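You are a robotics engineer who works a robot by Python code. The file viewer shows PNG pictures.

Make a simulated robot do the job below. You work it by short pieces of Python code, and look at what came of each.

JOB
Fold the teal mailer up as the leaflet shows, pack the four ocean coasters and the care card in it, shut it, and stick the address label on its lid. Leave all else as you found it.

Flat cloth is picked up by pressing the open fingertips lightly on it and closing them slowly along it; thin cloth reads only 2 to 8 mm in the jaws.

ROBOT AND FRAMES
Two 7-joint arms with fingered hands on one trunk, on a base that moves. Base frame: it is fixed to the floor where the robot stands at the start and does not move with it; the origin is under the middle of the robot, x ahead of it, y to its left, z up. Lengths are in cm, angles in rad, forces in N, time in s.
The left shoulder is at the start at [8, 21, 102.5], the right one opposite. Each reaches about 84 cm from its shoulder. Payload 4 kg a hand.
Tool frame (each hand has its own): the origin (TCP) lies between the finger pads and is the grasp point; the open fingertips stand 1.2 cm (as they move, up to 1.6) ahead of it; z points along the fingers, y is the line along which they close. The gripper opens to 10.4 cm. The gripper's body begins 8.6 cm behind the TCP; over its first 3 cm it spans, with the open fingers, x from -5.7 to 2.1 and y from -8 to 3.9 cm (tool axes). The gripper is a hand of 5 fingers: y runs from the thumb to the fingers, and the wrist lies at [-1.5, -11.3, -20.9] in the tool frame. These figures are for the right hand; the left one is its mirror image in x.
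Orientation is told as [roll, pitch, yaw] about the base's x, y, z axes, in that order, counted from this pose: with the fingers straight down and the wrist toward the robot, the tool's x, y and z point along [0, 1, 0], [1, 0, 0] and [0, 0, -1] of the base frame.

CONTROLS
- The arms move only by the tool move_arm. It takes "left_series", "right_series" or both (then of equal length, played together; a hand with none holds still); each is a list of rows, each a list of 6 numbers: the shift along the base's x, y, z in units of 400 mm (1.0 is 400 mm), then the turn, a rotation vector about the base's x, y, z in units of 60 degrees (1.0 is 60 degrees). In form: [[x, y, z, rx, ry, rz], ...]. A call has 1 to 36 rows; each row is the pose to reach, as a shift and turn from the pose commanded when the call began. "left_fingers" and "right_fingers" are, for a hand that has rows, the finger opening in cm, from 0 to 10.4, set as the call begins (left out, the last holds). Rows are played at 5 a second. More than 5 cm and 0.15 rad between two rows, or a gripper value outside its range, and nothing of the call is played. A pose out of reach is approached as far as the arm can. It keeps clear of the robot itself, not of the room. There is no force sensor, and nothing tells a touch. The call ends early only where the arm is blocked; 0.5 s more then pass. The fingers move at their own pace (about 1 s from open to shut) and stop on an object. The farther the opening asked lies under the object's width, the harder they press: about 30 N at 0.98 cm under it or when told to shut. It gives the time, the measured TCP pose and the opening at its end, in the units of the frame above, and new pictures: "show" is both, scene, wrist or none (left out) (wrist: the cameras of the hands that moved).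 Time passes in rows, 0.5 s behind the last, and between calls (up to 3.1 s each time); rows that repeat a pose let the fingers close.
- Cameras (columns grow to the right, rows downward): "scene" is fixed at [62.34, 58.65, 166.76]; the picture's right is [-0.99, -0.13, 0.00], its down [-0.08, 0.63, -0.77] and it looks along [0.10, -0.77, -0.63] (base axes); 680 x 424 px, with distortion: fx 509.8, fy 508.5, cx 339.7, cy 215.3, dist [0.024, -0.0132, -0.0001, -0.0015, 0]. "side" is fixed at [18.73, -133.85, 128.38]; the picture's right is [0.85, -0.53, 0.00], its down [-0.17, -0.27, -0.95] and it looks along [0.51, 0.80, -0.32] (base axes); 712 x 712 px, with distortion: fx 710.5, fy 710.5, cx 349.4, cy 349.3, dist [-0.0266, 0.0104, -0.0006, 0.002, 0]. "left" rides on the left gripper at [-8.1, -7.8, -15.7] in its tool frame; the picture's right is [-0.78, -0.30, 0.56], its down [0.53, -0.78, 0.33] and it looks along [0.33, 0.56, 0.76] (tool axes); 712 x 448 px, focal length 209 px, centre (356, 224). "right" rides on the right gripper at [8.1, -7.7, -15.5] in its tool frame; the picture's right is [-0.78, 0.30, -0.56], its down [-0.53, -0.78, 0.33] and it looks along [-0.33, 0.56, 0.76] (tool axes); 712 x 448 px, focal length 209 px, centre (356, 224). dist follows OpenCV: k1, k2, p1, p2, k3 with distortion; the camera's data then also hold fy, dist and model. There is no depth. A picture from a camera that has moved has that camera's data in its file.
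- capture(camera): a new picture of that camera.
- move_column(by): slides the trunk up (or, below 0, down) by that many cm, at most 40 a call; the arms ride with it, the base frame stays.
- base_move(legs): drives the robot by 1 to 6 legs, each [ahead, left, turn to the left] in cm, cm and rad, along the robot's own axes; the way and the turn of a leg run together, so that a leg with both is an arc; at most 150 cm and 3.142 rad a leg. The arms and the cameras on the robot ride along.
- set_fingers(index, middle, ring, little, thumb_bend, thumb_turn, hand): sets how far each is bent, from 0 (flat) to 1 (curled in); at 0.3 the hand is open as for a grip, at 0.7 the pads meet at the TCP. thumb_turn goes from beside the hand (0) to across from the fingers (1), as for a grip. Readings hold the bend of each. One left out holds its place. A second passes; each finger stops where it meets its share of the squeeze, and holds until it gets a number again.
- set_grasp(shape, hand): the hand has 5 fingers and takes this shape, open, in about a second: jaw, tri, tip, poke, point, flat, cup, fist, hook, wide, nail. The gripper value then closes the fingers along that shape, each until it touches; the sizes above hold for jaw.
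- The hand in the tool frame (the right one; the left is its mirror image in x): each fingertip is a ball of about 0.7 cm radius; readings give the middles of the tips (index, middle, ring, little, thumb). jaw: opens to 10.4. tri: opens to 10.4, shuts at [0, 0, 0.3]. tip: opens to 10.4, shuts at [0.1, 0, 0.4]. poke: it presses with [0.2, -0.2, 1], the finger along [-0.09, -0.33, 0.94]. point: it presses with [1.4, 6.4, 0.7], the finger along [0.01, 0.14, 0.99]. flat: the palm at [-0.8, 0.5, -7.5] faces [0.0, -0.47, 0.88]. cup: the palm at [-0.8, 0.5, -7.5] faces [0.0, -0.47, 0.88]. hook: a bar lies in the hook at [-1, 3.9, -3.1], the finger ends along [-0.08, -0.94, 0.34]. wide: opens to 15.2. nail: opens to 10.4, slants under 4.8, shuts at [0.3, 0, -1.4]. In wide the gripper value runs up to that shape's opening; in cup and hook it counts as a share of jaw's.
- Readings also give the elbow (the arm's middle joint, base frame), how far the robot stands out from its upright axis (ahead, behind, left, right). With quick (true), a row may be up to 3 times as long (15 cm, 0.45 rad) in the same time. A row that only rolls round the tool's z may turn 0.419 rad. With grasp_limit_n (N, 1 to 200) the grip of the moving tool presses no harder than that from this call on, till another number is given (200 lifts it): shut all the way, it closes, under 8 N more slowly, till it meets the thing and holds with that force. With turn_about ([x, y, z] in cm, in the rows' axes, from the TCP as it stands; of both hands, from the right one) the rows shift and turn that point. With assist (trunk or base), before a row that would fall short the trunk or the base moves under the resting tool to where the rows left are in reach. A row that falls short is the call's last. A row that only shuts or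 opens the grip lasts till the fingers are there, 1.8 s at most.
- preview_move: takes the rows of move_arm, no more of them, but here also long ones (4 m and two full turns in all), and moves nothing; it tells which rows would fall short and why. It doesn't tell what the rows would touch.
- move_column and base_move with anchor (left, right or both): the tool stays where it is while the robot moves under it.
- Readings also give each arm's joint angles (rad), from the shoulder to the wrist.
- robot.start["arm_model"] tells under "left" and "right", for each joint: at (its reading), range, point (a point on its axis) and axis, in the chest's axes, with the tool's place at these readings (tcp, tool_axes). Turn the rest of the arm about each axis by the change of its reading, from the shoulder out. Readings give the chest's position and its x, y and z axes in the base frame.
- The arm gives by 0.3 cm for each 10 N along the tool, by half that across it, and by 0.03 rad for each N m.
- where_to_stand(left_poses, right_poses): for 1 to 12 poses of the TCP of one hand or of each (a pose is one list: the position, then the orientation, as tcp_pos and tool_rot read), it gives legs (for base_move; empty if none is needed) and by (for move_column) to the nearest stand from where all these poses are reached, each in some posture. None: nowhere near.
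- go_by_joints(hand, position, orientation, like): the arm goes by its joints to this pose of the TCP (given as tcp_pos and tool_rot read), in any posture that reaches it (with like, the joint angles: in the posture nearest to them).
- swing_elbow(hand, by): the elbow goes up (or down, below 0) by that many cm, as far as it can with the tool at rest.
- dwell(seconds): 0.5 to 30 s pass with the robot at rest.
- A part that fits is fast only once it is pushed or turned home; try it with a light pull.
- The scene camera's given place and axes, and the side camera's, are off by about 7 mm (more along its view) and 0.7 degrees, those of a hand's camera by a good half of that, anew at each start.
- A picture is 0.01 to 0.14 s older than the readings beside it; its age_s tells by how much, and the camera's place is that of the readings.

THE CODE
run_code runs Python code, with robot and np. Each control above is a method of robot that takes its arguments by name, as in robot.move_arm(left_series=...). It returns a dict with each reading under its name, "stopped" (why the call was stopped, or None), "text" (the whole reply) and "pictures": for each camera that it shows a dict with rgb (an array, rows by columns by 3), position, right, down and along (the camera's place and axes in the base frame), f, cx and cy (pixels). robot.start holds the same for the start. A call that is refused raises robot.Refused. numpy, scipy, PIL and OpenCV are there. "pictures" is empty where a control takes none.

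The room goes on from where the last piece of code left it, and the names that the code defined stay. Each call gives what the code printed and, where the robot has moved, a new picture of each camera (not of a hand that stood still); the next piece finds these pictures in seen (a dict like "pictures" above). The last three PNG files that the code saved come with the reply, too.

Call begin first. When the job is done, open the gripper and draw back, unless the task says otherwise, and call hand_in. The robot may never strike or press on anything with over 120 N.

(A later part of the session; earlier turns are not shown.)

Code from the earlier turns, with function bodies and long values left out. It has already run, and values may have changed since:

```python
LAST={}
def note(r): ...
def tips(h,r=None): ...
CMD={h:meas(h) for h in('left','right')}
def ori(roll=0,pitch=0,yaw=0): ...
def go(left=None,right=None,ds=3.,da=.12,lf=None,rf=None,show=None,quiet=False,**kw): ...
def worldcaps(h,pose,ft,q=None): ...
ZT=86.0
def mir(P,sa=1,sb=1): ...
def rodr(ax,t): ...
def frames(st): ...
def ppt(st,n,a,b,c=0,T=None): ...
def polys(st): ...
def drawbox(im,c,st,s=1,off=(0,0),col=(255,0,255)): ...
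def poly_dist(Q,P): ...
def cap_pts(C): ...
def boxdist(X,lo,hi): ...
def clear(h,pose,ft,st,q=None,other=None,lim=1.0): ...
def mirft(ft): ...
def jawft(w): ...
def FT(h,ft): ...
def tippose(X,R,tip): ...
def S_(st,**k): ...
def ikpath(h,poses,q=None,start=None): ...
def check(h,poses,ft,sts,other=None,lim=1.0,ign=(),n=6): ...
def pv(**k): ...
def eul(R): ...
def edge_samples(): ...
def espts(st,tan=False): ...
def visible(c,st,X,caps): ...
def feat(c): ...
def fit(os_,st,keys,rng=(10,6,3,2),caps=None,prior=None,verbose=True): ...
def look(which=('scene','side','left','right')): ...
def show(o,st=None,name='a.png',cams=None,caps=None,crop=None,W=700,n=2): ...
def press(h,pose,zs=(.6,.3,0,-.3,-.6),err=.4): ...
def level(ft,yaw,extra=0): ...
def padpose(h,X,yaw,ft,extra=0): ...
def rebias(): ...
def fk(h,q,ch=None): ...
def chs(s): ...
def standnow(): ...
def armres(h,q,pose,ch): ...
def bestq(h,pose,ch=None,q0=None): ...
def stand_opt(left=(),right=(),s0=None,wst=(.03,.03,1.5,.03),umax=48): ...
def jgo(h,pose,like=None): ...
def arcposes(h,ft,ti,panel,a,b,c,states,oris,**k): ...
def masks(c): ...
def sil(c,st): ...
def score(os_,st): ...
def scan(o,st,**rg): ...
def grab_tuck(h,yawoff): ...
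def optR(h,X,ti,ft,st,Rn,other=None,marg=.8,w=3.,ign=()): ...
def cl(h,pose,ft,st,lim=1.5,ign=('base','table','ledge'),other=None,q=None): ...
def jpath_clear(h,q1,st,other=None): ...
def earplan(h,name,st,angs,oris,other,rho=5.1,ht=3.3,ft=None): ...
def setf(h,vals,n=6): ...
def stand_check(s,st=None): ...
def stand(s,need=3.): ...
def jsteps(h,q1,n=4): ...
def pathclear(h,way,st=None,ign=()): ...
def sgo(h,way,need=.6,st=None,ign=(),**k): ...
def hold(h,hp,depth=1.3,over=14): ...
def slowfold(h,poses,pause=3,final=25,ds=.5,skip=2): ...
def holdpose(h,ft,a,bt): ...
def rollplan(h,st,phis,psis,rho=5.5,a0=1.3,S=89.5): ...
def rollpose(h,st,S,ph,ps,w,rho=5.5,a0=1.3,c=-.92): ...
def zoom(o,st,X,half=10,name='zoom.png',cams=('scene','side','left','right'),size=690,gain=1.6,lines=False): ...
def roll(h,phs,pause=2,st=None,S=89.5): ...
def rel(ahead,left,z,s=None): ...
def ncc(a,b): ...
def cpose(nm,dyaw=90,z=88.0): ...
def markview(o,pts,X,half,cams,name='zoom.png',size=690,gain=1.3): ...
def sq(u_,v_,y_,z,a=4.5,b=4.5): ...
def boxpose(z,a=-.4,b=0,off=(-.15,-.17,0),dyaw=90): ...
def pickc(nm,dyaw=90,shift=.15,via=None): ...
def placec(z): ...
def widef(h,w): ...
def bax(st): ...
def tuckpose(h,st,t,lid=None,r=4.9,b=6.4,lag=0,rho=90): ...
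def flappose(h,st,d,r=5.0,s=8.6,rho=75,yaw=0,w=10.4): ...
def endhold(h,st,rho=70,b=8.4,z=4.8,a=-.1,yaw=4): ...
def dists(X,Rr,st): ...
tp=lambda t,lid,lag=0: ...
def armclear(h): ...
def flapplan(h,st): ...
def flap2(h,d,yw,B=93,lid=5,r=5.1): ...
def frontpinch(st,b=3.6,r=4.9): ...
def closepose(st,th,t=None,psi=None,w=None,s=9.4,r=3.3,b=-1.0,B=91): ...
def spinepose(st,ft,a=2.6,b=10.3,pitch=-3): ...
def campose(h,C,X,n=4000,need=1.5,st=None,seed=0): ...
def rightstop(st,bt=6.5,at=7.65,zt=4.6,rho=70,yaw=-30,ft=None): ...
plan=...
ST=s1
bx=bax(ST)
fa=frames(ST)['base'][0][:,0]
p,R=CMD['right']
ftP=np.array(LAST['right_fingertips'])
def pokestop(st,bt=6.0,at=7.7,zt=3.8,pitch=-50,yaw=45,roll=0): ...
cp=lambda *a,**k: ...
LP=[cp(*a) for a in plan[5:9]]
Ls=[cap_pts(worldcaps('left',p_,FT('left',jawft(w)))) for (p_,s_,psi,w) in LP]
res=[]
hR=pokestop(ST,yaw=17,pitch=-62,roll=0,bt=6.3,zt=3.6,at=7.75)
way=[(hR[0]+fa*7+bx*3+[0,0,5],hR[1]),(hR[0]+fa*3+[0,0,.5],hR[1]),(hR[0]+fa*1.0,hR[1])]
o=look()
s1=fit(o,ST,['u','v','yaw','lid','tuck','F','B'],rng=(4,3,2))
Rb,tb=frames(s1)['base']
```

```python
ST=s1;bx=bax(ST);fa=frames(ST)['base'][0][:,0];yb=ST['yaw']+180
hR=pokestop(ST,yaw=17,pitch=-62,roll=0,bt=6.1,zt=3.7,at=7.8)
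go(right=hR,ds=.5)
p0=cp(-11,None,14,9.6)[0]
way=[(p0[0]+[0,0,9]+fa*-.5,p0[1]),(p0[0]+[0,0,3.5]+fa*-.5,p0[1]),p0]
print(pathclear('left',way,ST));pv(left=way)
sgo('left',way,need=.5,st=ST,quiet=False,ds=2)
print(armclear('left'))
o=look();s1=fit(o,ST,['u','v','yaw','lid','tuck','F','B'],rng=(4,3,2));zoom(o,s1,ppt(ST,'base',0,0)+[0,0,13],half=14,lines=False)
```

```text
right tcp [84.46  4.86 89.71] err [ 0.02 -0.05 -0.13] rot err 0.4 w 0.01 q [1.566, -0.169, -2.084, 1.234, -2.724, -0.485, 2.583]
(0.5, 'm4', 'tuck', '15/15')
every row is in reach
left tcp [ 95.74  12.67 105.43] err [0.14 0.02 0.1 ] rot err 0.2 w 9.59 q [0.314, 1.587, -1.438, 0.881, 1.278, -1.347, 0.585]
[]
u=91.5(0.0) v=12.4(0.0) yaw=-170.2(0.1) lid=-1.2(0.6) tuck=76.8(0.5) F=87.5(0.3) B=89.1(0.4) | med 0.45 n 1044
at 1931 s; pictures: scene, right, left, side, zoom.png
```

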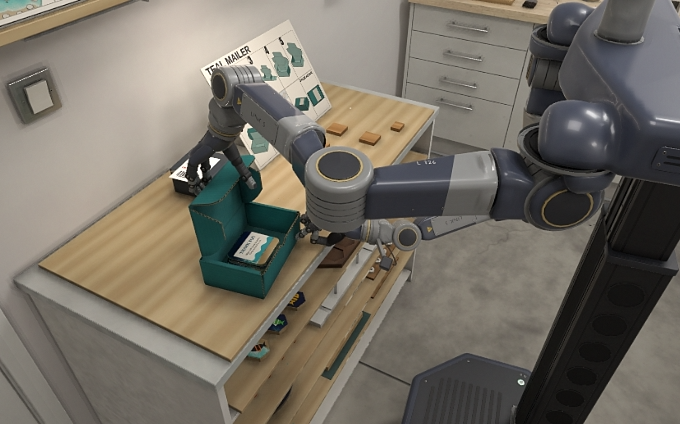

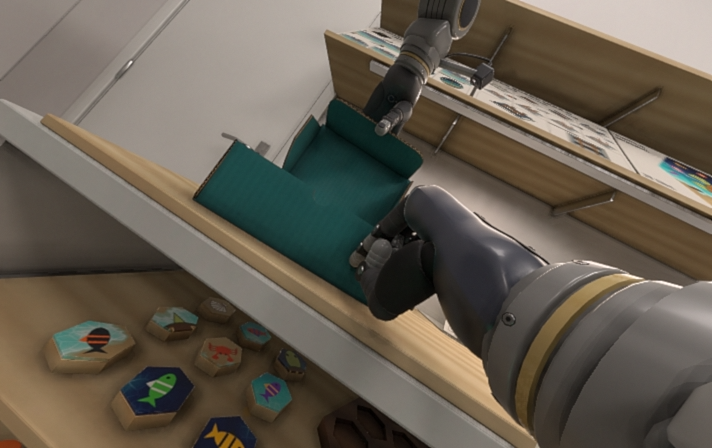

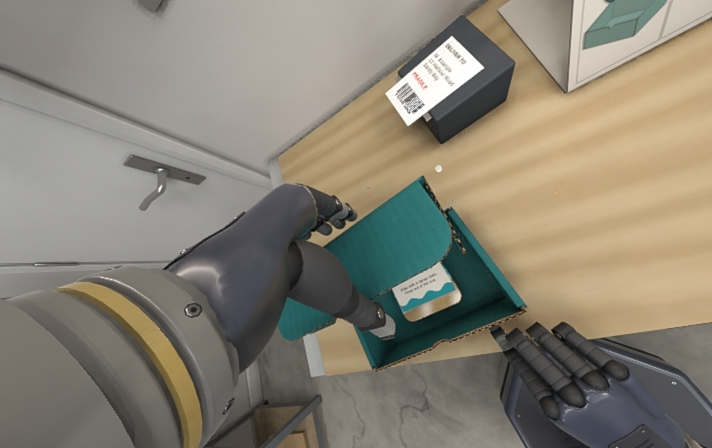

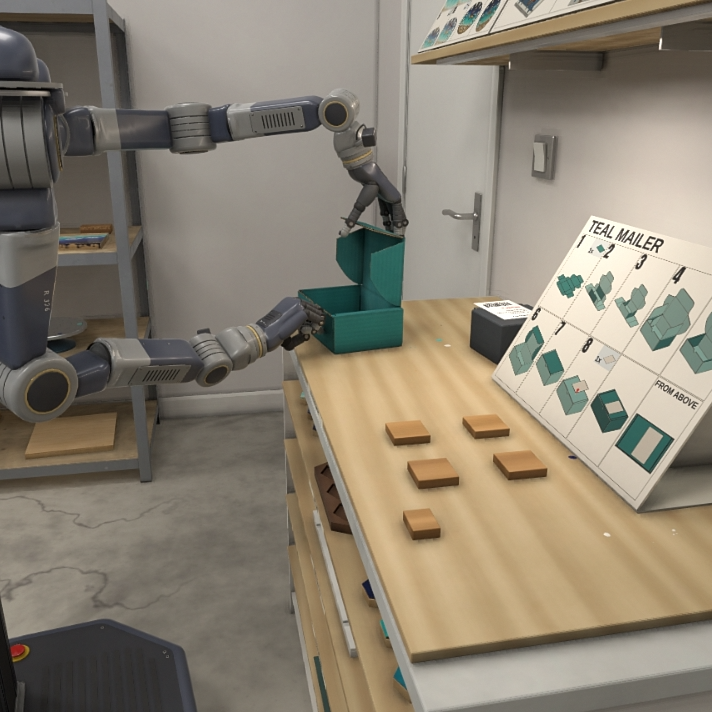

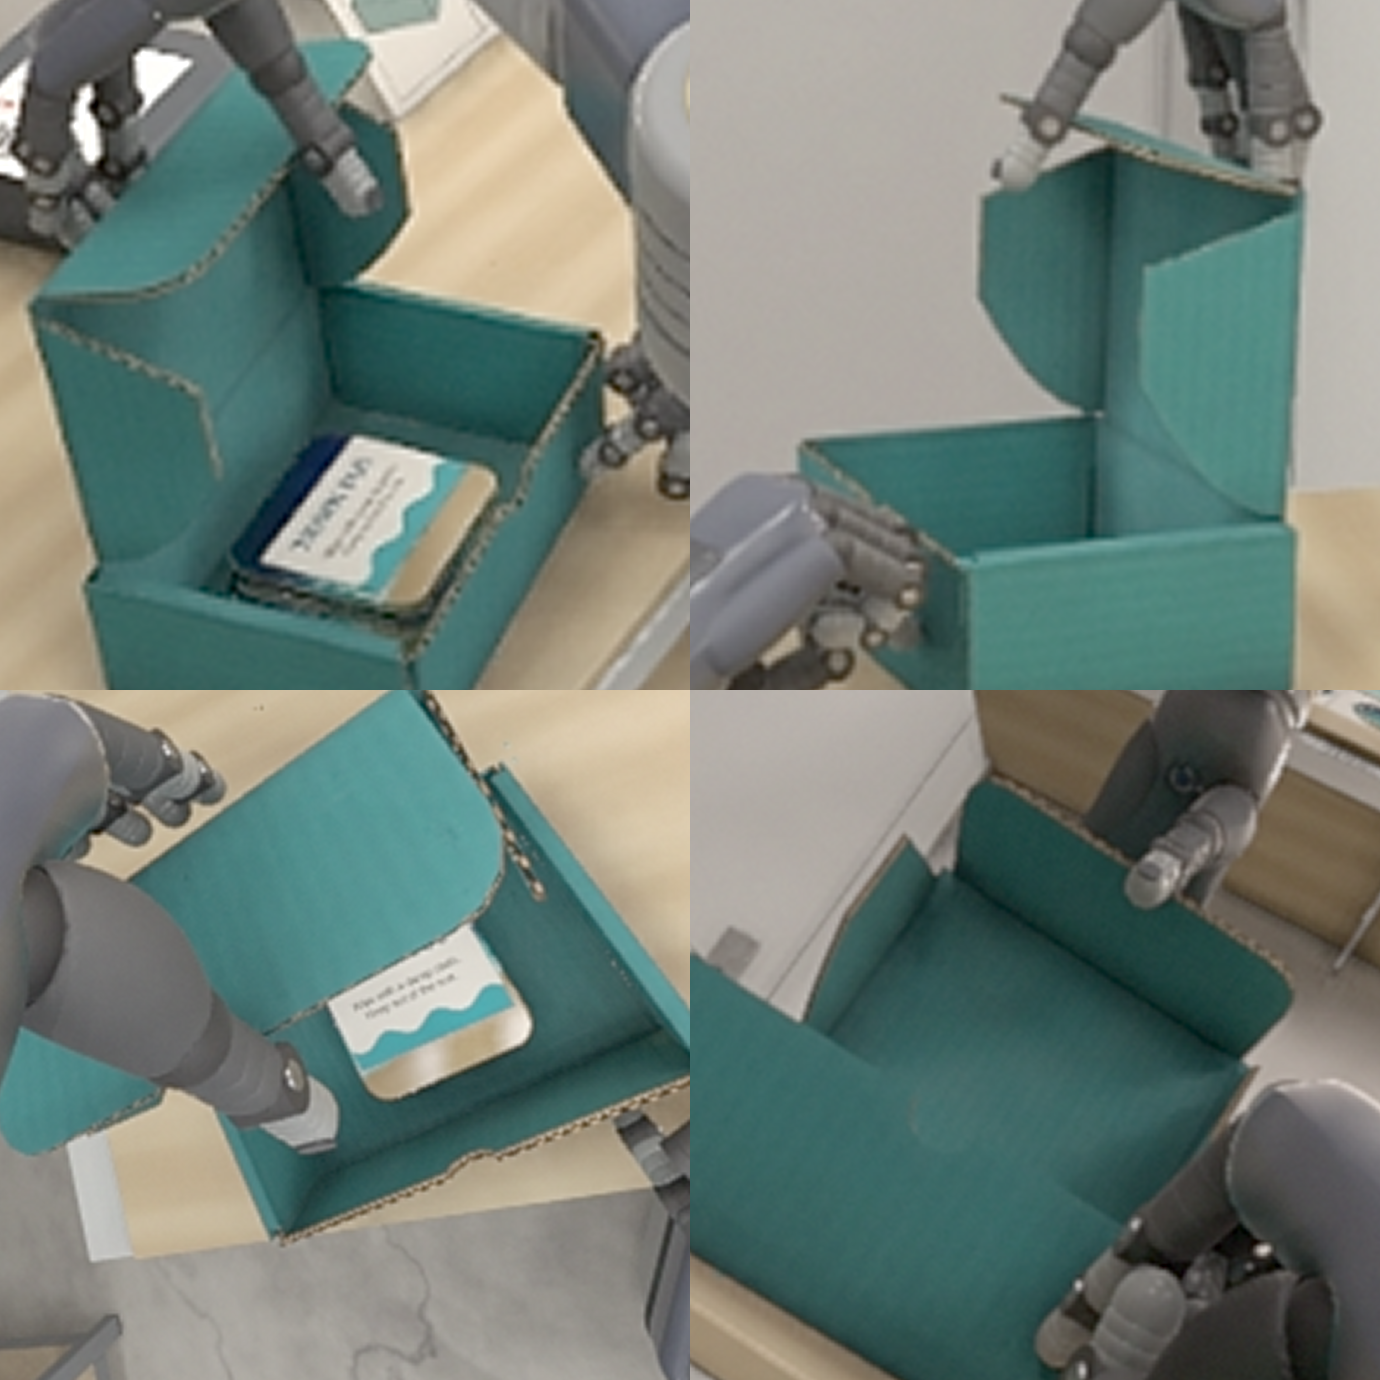

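```python
ST=s1;bx=bax(ST);fa=frames(ST)['base'][0][:,0];yb=ST['yaw']+180
ps=[cp(th,None,14,9.6)[0] for th in (-3,2,6,10,14)]
pv(left=ps)
slowfold('left',ps,pause=2,final=5,ds=.5,skip=1)
o=look();s1=scan(o,S_(ST,lid=12),lid=(0,25));s1=fit(o,s1,['u','v','yaw','lid','tuck','F','B','rb'],rng=(5,3,2));zoom(o,s1,ppt(ST,'base',0,0)+[0,0,11],half=15,lines=False)
```

```text
every row is in reach
scan {'lid': 13.5}
u=91.4(0.0) v=12.3(0.0) yaw=-170.3(0.1) lid=8.8(0.6) tuck=76.9(0.4) F=87.4(0.3) B=92.5(0.4) rb=-1.0(0.1) | med 0.46 n 940
at 1946 s; pictures: scene, left, side, zoom.png
```

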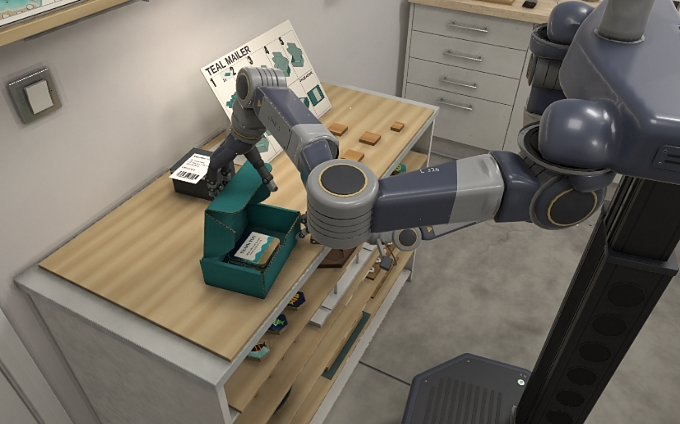

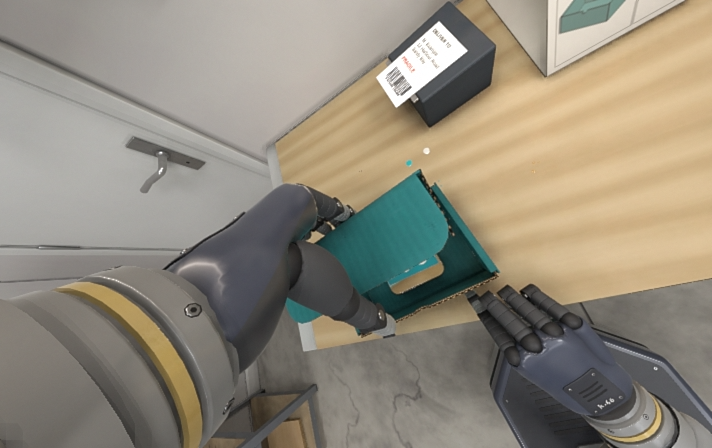

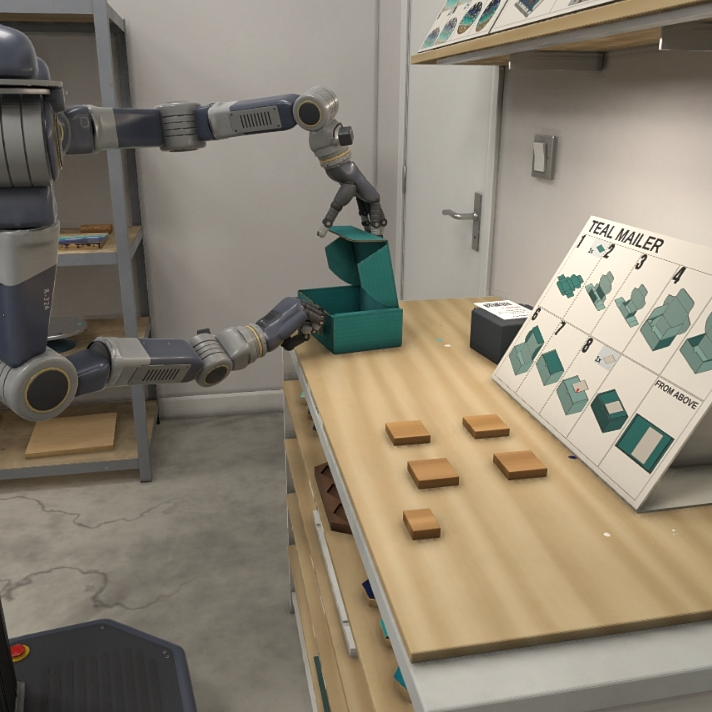

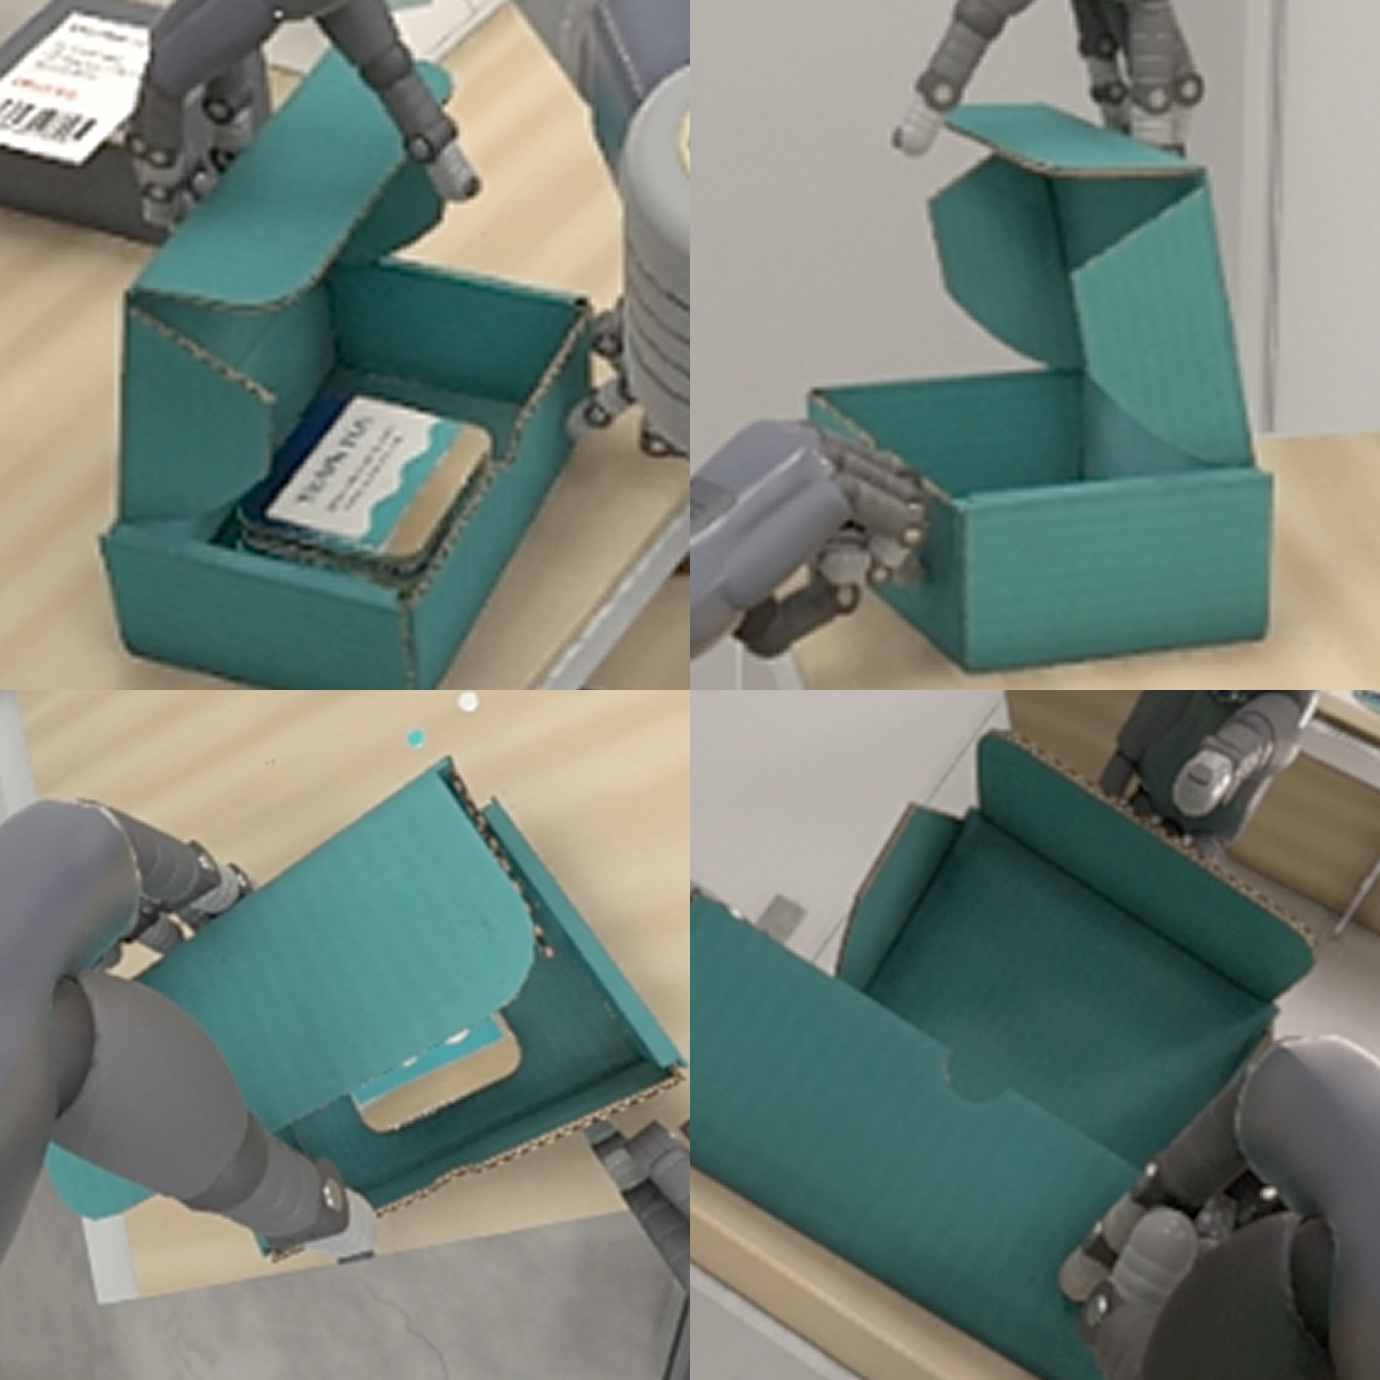

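```python
pl=[(18,12),(22,10),(26,7),(30,4),(33,1)]
ps=[cp(th,None,psi,9.6,B=92)[0] for th,psi in pl]
for (th,psi),p in zip(pl,ps): print(cl('left',p,FT('left',jawft(9.6)),S_(ST,B=92,lid=th-4,tuck=77),lim=1))
pv(left=ps)
slowfold('left',ps,pause=3,final=5,ds=.5,skip=0)
o=look();s1=scan(o,S_(s1,lid=28),lid=(15,40));s1=fit(o,s1,['u','v','yaw','lid','tuck','F','B','rb','dp','dm'],rng=(5,3,2));zoom(o,s1,ppt(ST,'base',0,0)+[0,0,10],half=15,lines=False)
```

```text
t1/lid:-0.3 t0/lid:-0.3 t2/lid:-0.1 m0/lid:0.3 m0/tuck:0.5 t3/lid:0.5 t3/tuck:0.6 t0/tuck:0.7
t1/lid:-0.3 t0/lid:-0.3 t2/lid:-0.1 m0/lid:0.4 m0/tuck:0.6 t3/lid:0.6 t3/tuck:0.6 t0/tuck:0.7
t1/lid:-0.3 t0/lid:-0.3 t2/lid:-0.1 m0/lid:0.4 m0/tuck:0.6 t3/lid:0.6 t3/tuck:0.7 t0/tuck:0.7
t1/lid:-0.3 t0/lid:-0.3 t2/lid:-0.1 m0/lid:0.4 m0/tuck:0.7 t3/lid:0.7 t3/tuck:0.7 t0/tuck:0.8
t1/lid:-0.3 t0/lid:-0.3 t2/lid:-0.1 m0/lid:0.4 m0/tuck:0.7 t3/lid:0.7 t3/tuck:0.7 t0/tuck:0.8
every row is in reach
scan {'lid': 28.5}
u=91.3(0.0) v=12.5(0.0) yaw=-168.8(0.1) lid=27.5(0.6) tuck=78.3(0.5) F=87.8(0.3) B=93.2(0.5) rb=-0.8(0.2) dp=102.7(2.5) dm=91.9(0.5) | med 0.47 n 839
at 1968 s; pictures: scene, left, side, zoom.png
```

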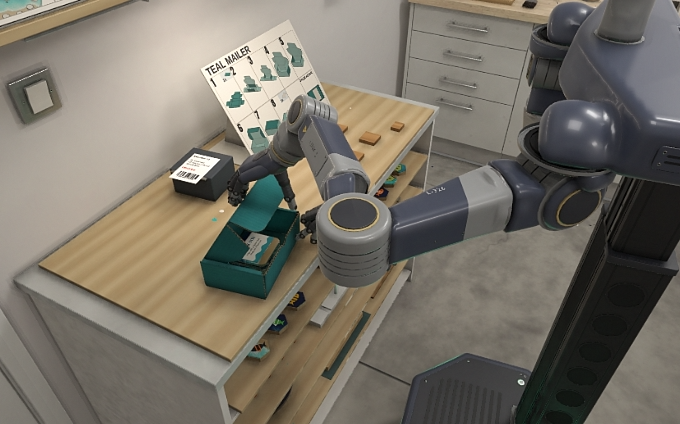

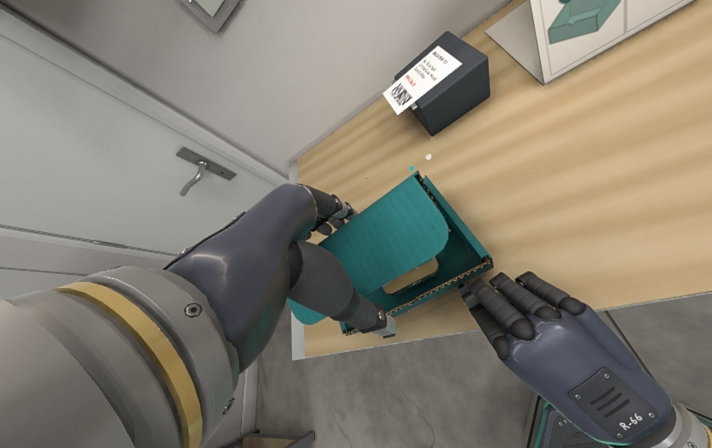

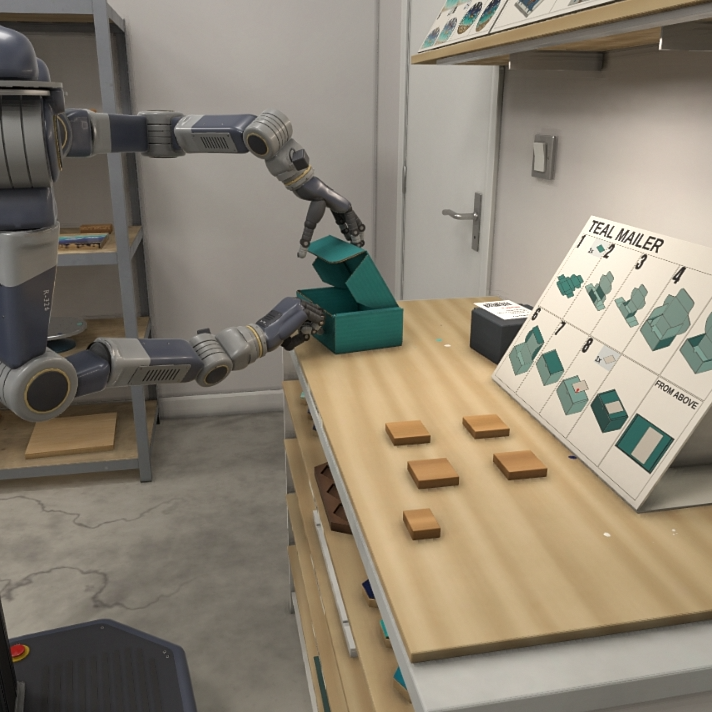

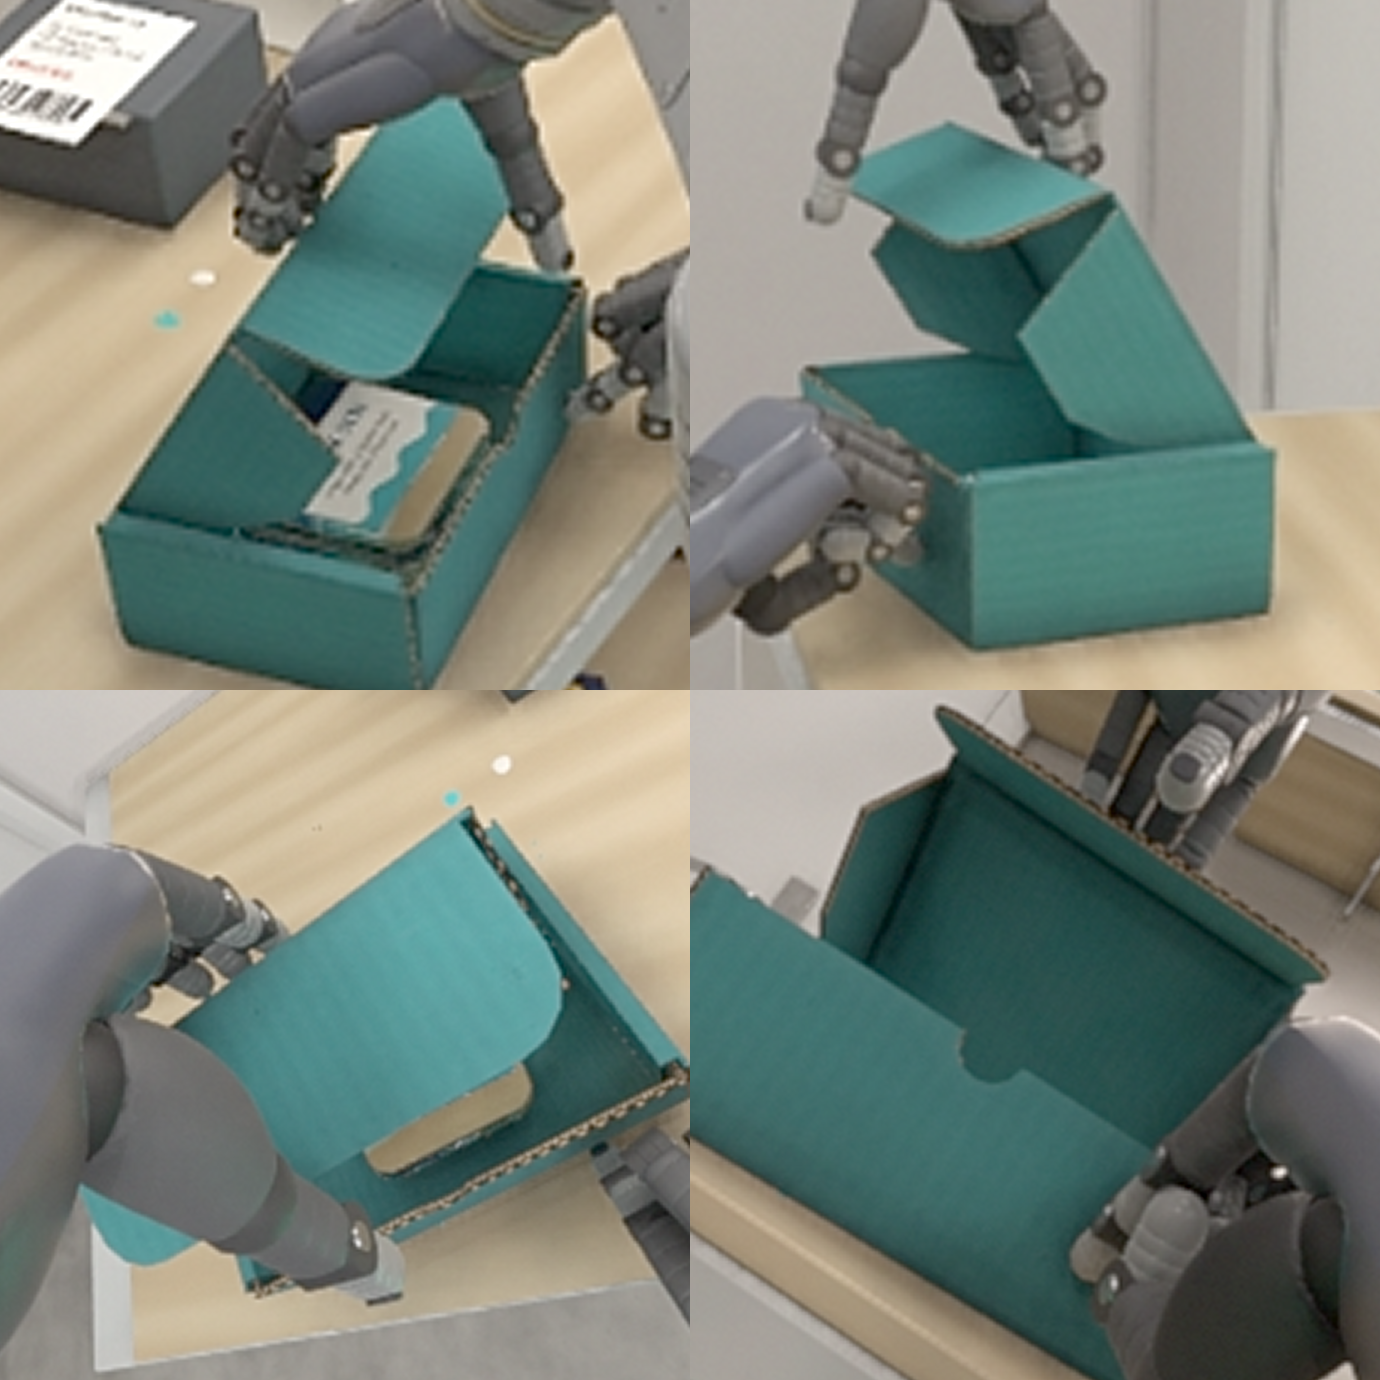

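```python
ST=S_(s1,rb=0,dp=98);bx=bax(ST);fa=frames(ST)['base'][0][:,0];yb=ST['yaw']+180
pl=[(36,0),(40,-1),(44,-3)]
ps=[cp(th,None,psi,9.6,B=92.5,s=10.6)[0] for th,psi in pl]
print(ps[0][0]-CMD['left'][0])
pv(left=ps)
slowfold('left',ps,pause=3,final=4,ds=.5,skip=0)
print(cp(44,80,B=92.5,s=10.6)[2:])
for w in (8.8,8,7.2,6.4,5.8,5.2):
    go(left=cp(44,None,-3,w,B=92.5,s=10.6)[0],lf=w,quiet=True)
print(LAST['left_gripper_width'])
o=look();s1=scan(o,S_(s1,lid=38),lid=(28,48),tuck=(70,100));s1=fit(o,s1,['u','v','yaw','lid','tuck','F','B','rb'],rng=(5,3,2));zoom(o,s1,ppt(ST,'base',0,0)+[0,0,10],half=14,lines=False)
```

```text
[-0.61 -0.13 -0.54]
every row is in reach
(np.float64(-4.1097163251174464), np.float64(4.729424623513479))
4.94
scan {'lid': 38.8, 'tuck': 78.8}
u=91.1(0.0) v=12.5(0.0) yaw=-168.2(0.1) lid=42.6(0.4) tuck=78.6(0.4) F=87.8(0.3) B=90.7(0.3) rb=-1.0(0.2) | med 0.45 n 841
at 1985 s; pictures: scene, left, side, zoom.png
```

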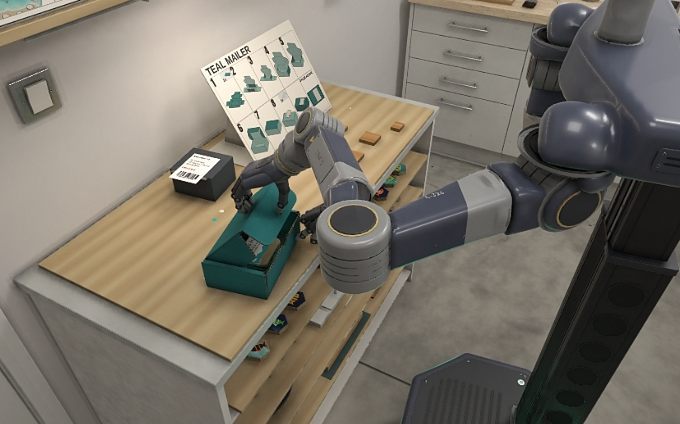

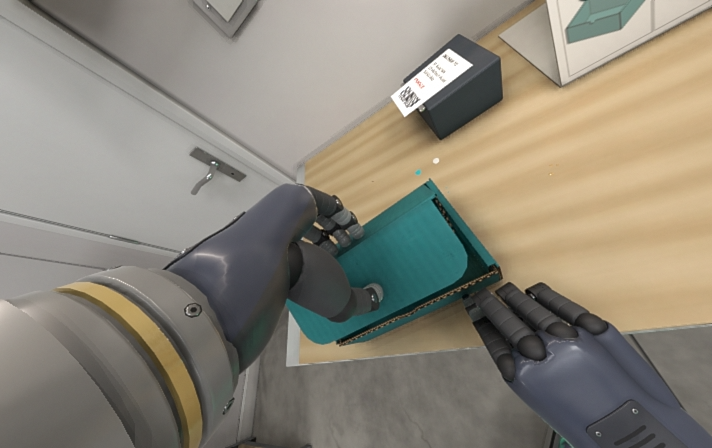

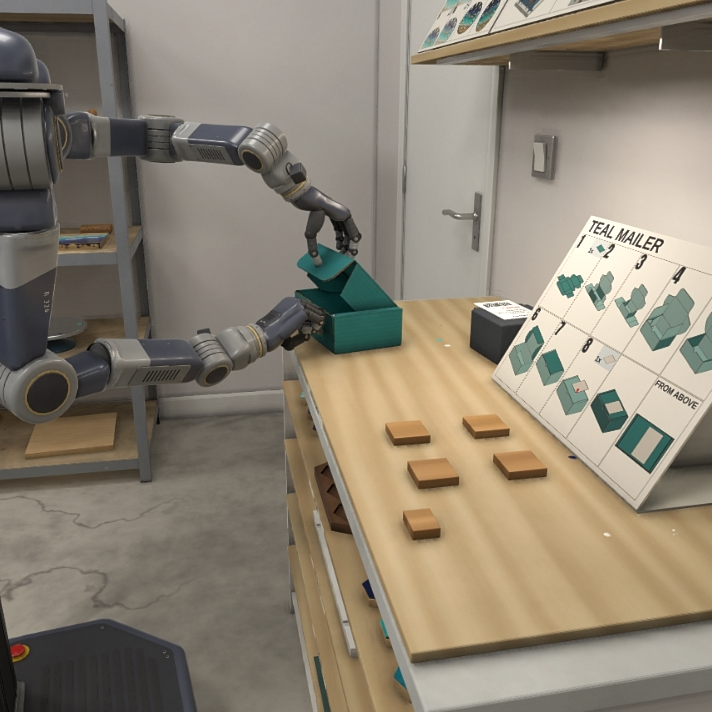

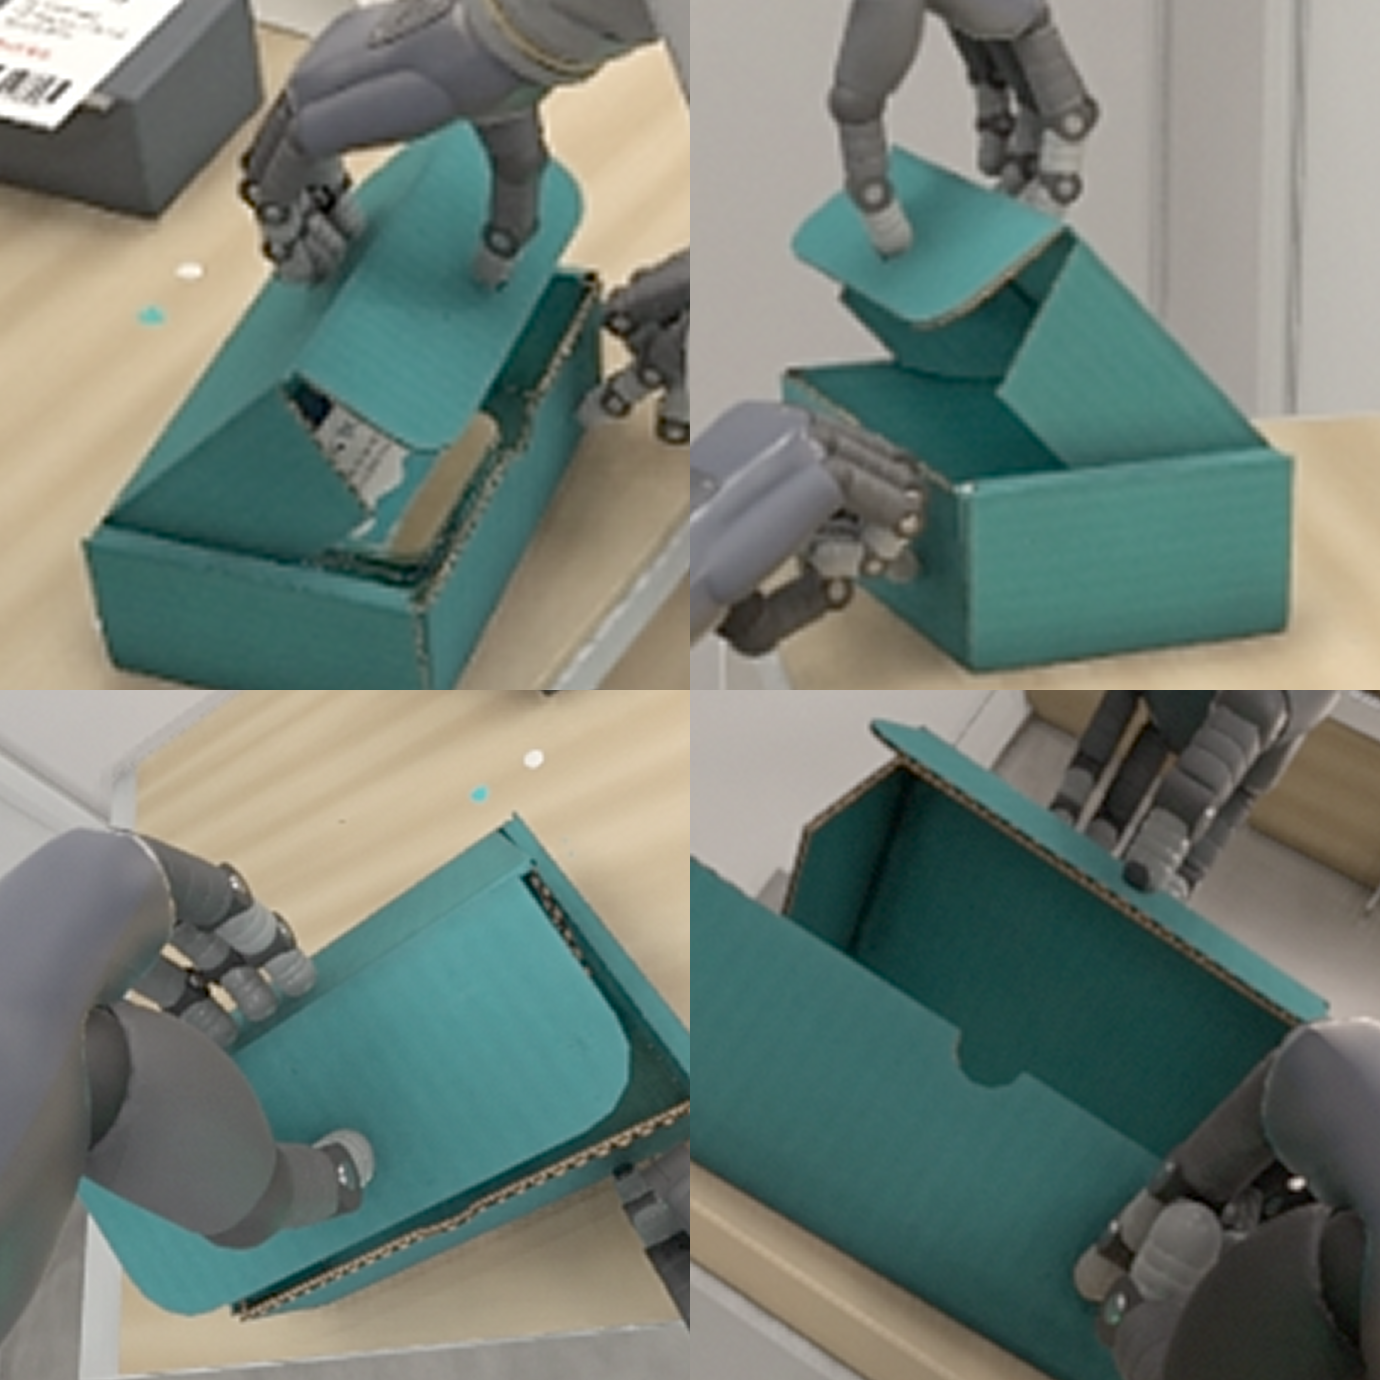

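```python
ST=S_(s1,rb=0);bx=bax(ST);fa=frames(ST)['base'][0][:,0];yb=ST['yaw']+180
def rep(s1):
    T=frames(s1);tp=tips('left')
    print('fingers on lid (s,b,c)',[( round(-13.68-x[0],1),round(x[1],1),round(x[2],2)) for x in ((tp[:3]-T['lid'][1])@T['lid'][0]).tolist()])
    x=(tp[4]-T['tuck'][1])@T['tuck'][0];print('thumb on tuck r %.1f b %.1f c %.2f'%(-26.63-x[0],x[1],x[2]))
    Rb,tb=T['base'];e=(ppt(s1,'tuck',-26.63-6.5,0,-.15)-tb)@Rb;f=(ppt(s1,'F',6.65+7.1,0,.15)-tb)@Rb
    print('theta %.1f t %.1f'%(s1['B']+s1['lid']-90,s1['tuck']),'tuck tip outer (a,z)',e[[0,2]].round(2),'wall top inner',f[[0,2]].round(2))
rep(s1)
print(np.array(LAST['left_fingertips']))
for a in [(44,86),(45,92),(48,97),(52,102)]:
    p,s_,psi,w=cp(*a,B=91.5,s=10.6);print(a,round(psi,1),round(w,2),p[0].round(1))
```

```text
fingers on lid (s,b,c) [(10.6, 1.1, -0.9), (10.6, -0.6, -0.86), (11.0, -2.2, -0.98)]
thumb on tuck r 4.2 b 0.5 c -0.91
theta 43.3 t 78.6 tuck tip outer (a,z) [ 7.92 13.15] wall top inner [6.77 7.1 ]
[[-0.58  3.31  0.45]
 [ 1.08  3.23  0.44]
 [ 2.72  3.06  0.06]
 [ 4.28  3.21 -1.25]
 [-0.04 -3.02  0.36]]
(44, 86) -8.0 4.59 [ 88.   11.3 101.4]
(45, 92) -12.9 4.44 [ 87.9  11.3 101.1]
(48, 97) -19.1 4.31 [ 87.6  11.2 100.4]
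(52, 102) -26.5 4.16 [87.3 11.2 99.6]
at 1985 s; pictures: none, as the robot has not moved
```

```python
def vstep(th,t,w=None,pause=1.5,s=10.6,r=4.1,setw=False,B=91.5):
    p,s_,psi,w0=cp(th,t,B=B,s=s,r=r)
    w=w0 if w is None else w
    p=cp(th,t,psi,w,B=B,s=s,r=r)[0]
    go(left=p,ds=.4,da=.04,lf=w if setw else None,quiet=True)
    if pause: note(robot.dwell(seconds=pause))
    print(th,t,'psi %.1f w0 %.2f w %.2f'%(psi,w0,LAST['left_gripper_width']))
vstep(44,86,4.6,setw=True);vstep(45,92,4.6);vstep(48,97,4.25,setw=True);vstep(52,102,4.25)
o=look();s1=scan(o,S_(s1,lid=50,tuck=100),lid=(42,58),tuck=(85,110));s1=fit(o,s1,['u','v','yaw','lid','tuck','F','B','rb'],rng=(5,3,2));rep(s1);zoom(o,s1,ppt(ST,'base',1,0)+[0,0,9],half=13,lines=False)
```

```text
44 86 psi -8.5 w0 4.68 w 4.69
45 92 psi -13.4 w0 4.53 w 4.66
48 97 psi -19.7 w0 4.39 w 3.87
52 102 psi -27.1 w0 4.24 w 3.87
scan {'lid': 52.0, 'tuck': 98.5}
u=91.2(0.0) v=12.5(0.0) yaw=-168.1(0.1) lid=50.3(0.5) tuck=99.1(0.6) F=85.6(0.3) B=92.3(0.4) rb=-1.1(0.1) | med 0.53 n 765
fingers on lid (s,b,c) [(11.1, 1.2, -0.78), (11.0, -0.5, -0.55), (11.4, -2.2, -0.84)]
thumb on tuck r 4.1 b 0.5 c -1.10
theta 52.6 t 99.1 tuck tip outer (a,z) [7.14 9.24] wall top inner [7.05 7.09]
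at 1996 s; pictures: scene, left, side, zoom.png
```

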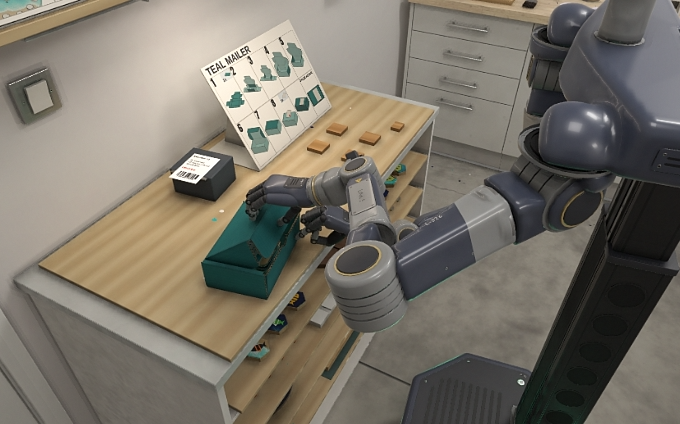

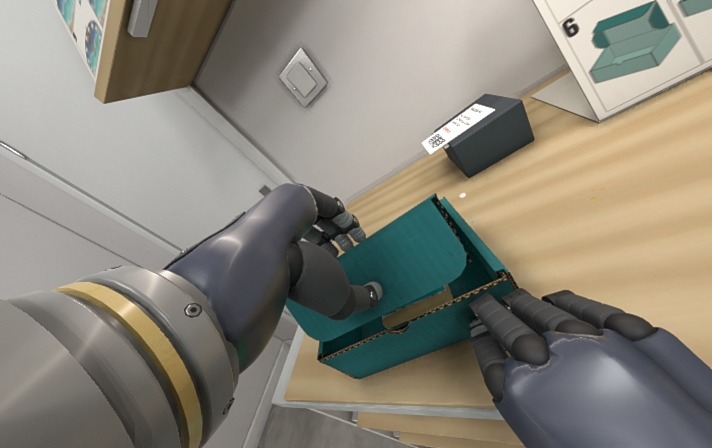

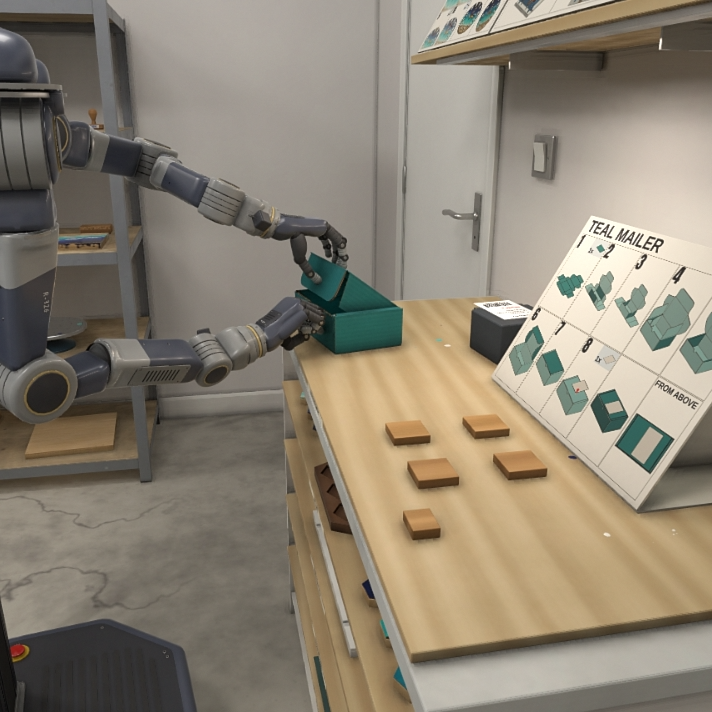

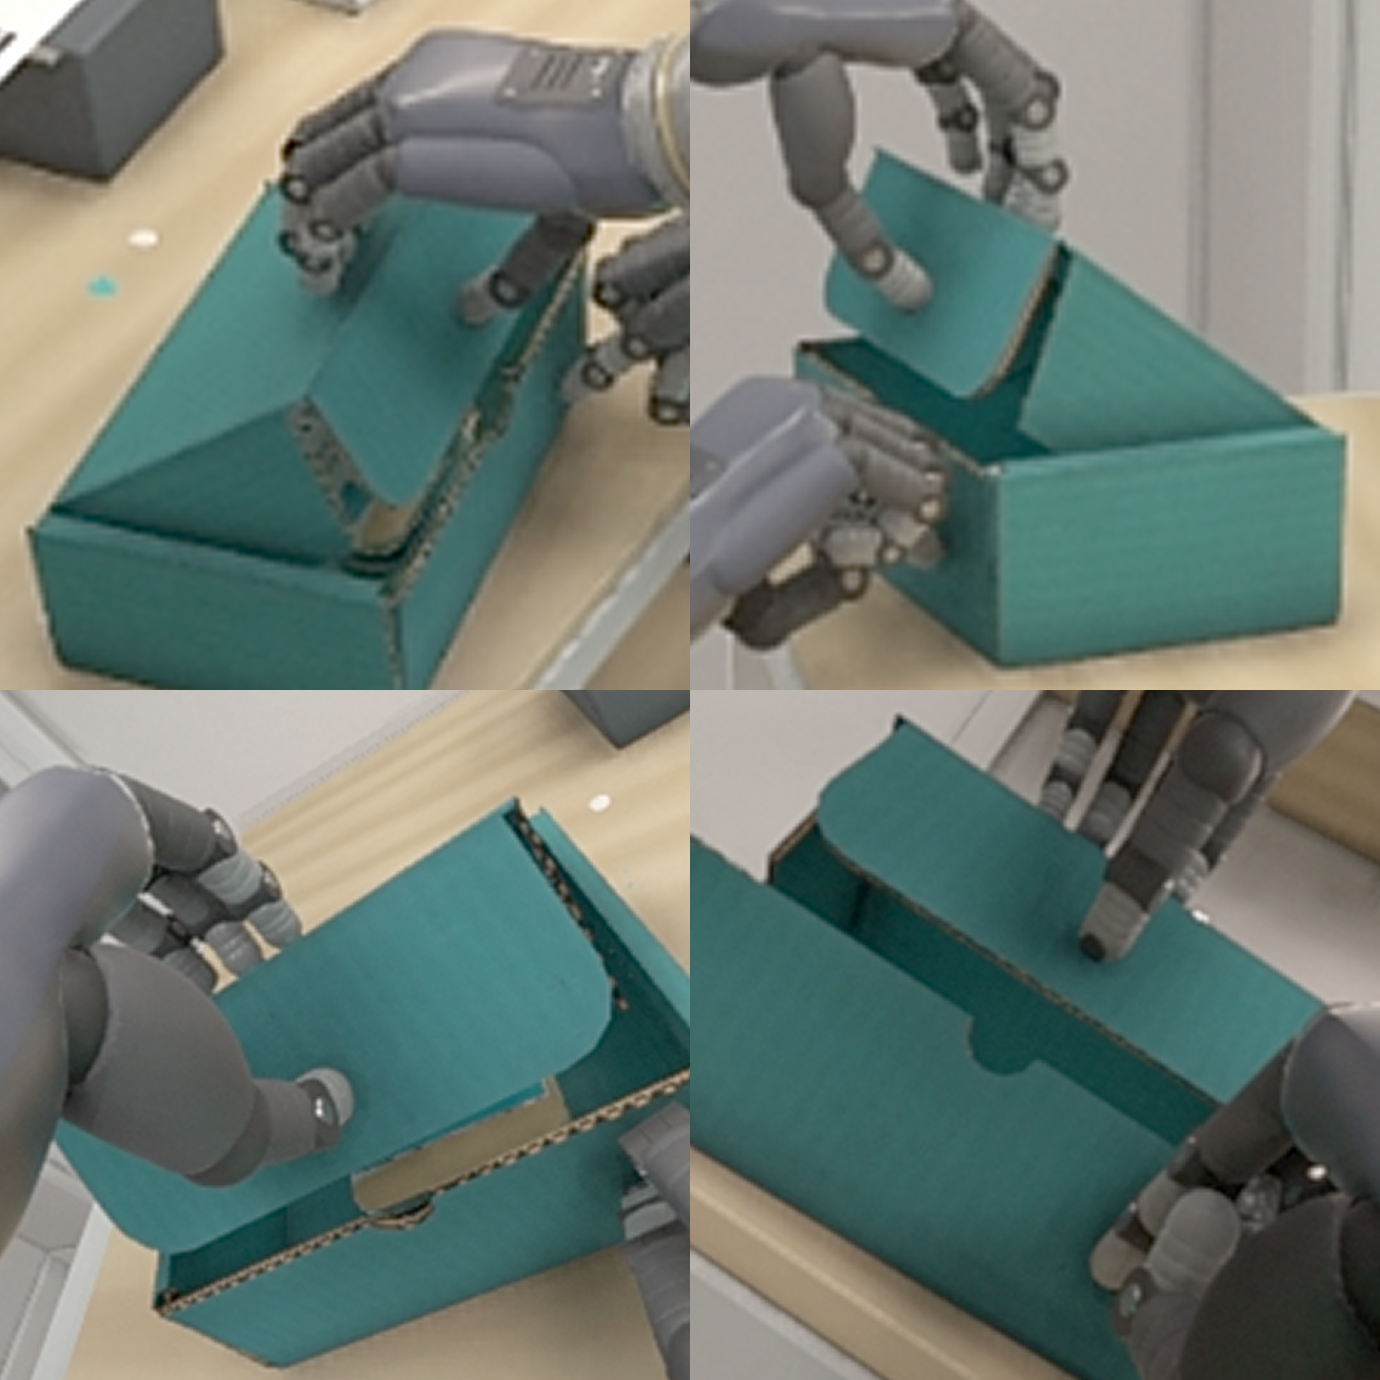

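```python
vstep(54,107,4.2,pause=0);vstep(56.5,110,4.2,pause=0);vstep(58.5,110.5,4.2,pause=0.5)
o=look();s1=scan(o,S_(s1,lid=56,tuck=106),lid=(50,62),tuck=(98,114));s1=fit(o,s1,['u','v','yaw','lid','tuck','F','B','rb'],rng=(4,3,2));rep(s1);zoom(o,s1,ppt(ST,'base',4,0)+[0,0,8],half=11,lines=False)
```

```text
54 107 psi -32.5 w0 4.09 w 3.90
56.5 110 psi -37.1 w0 3.99 w 4.20
58.5 110.5 psi -39.4 w0 3.97 w 4.16
scan {'lid': 56.5, 'tuck': 104.0}
u=92.1(0.0) v=12.7(0.0) yaw=-167.9(0.1) lid=57.4(0.4) tuck=96.4(0.6) F=80.3(0.5) B=92.5(0.4) rb=-1.0(0.2) | med 0.51 n 700
fingers on lid (s,b,c) [(11.4, 1.1, -0.84), (11.4, -0.6, -0.85), (11.8, -2.2, -0.94)]
thumb on tuck r 4.6 b 0.5 c -0.91
theta 59.9 t 96.4 tuck tip outer (a,z) [7.61 7.63] wall top inner [7.69 7.02]
at 1999 s; pictures: scene, left, side, zoom.png
```

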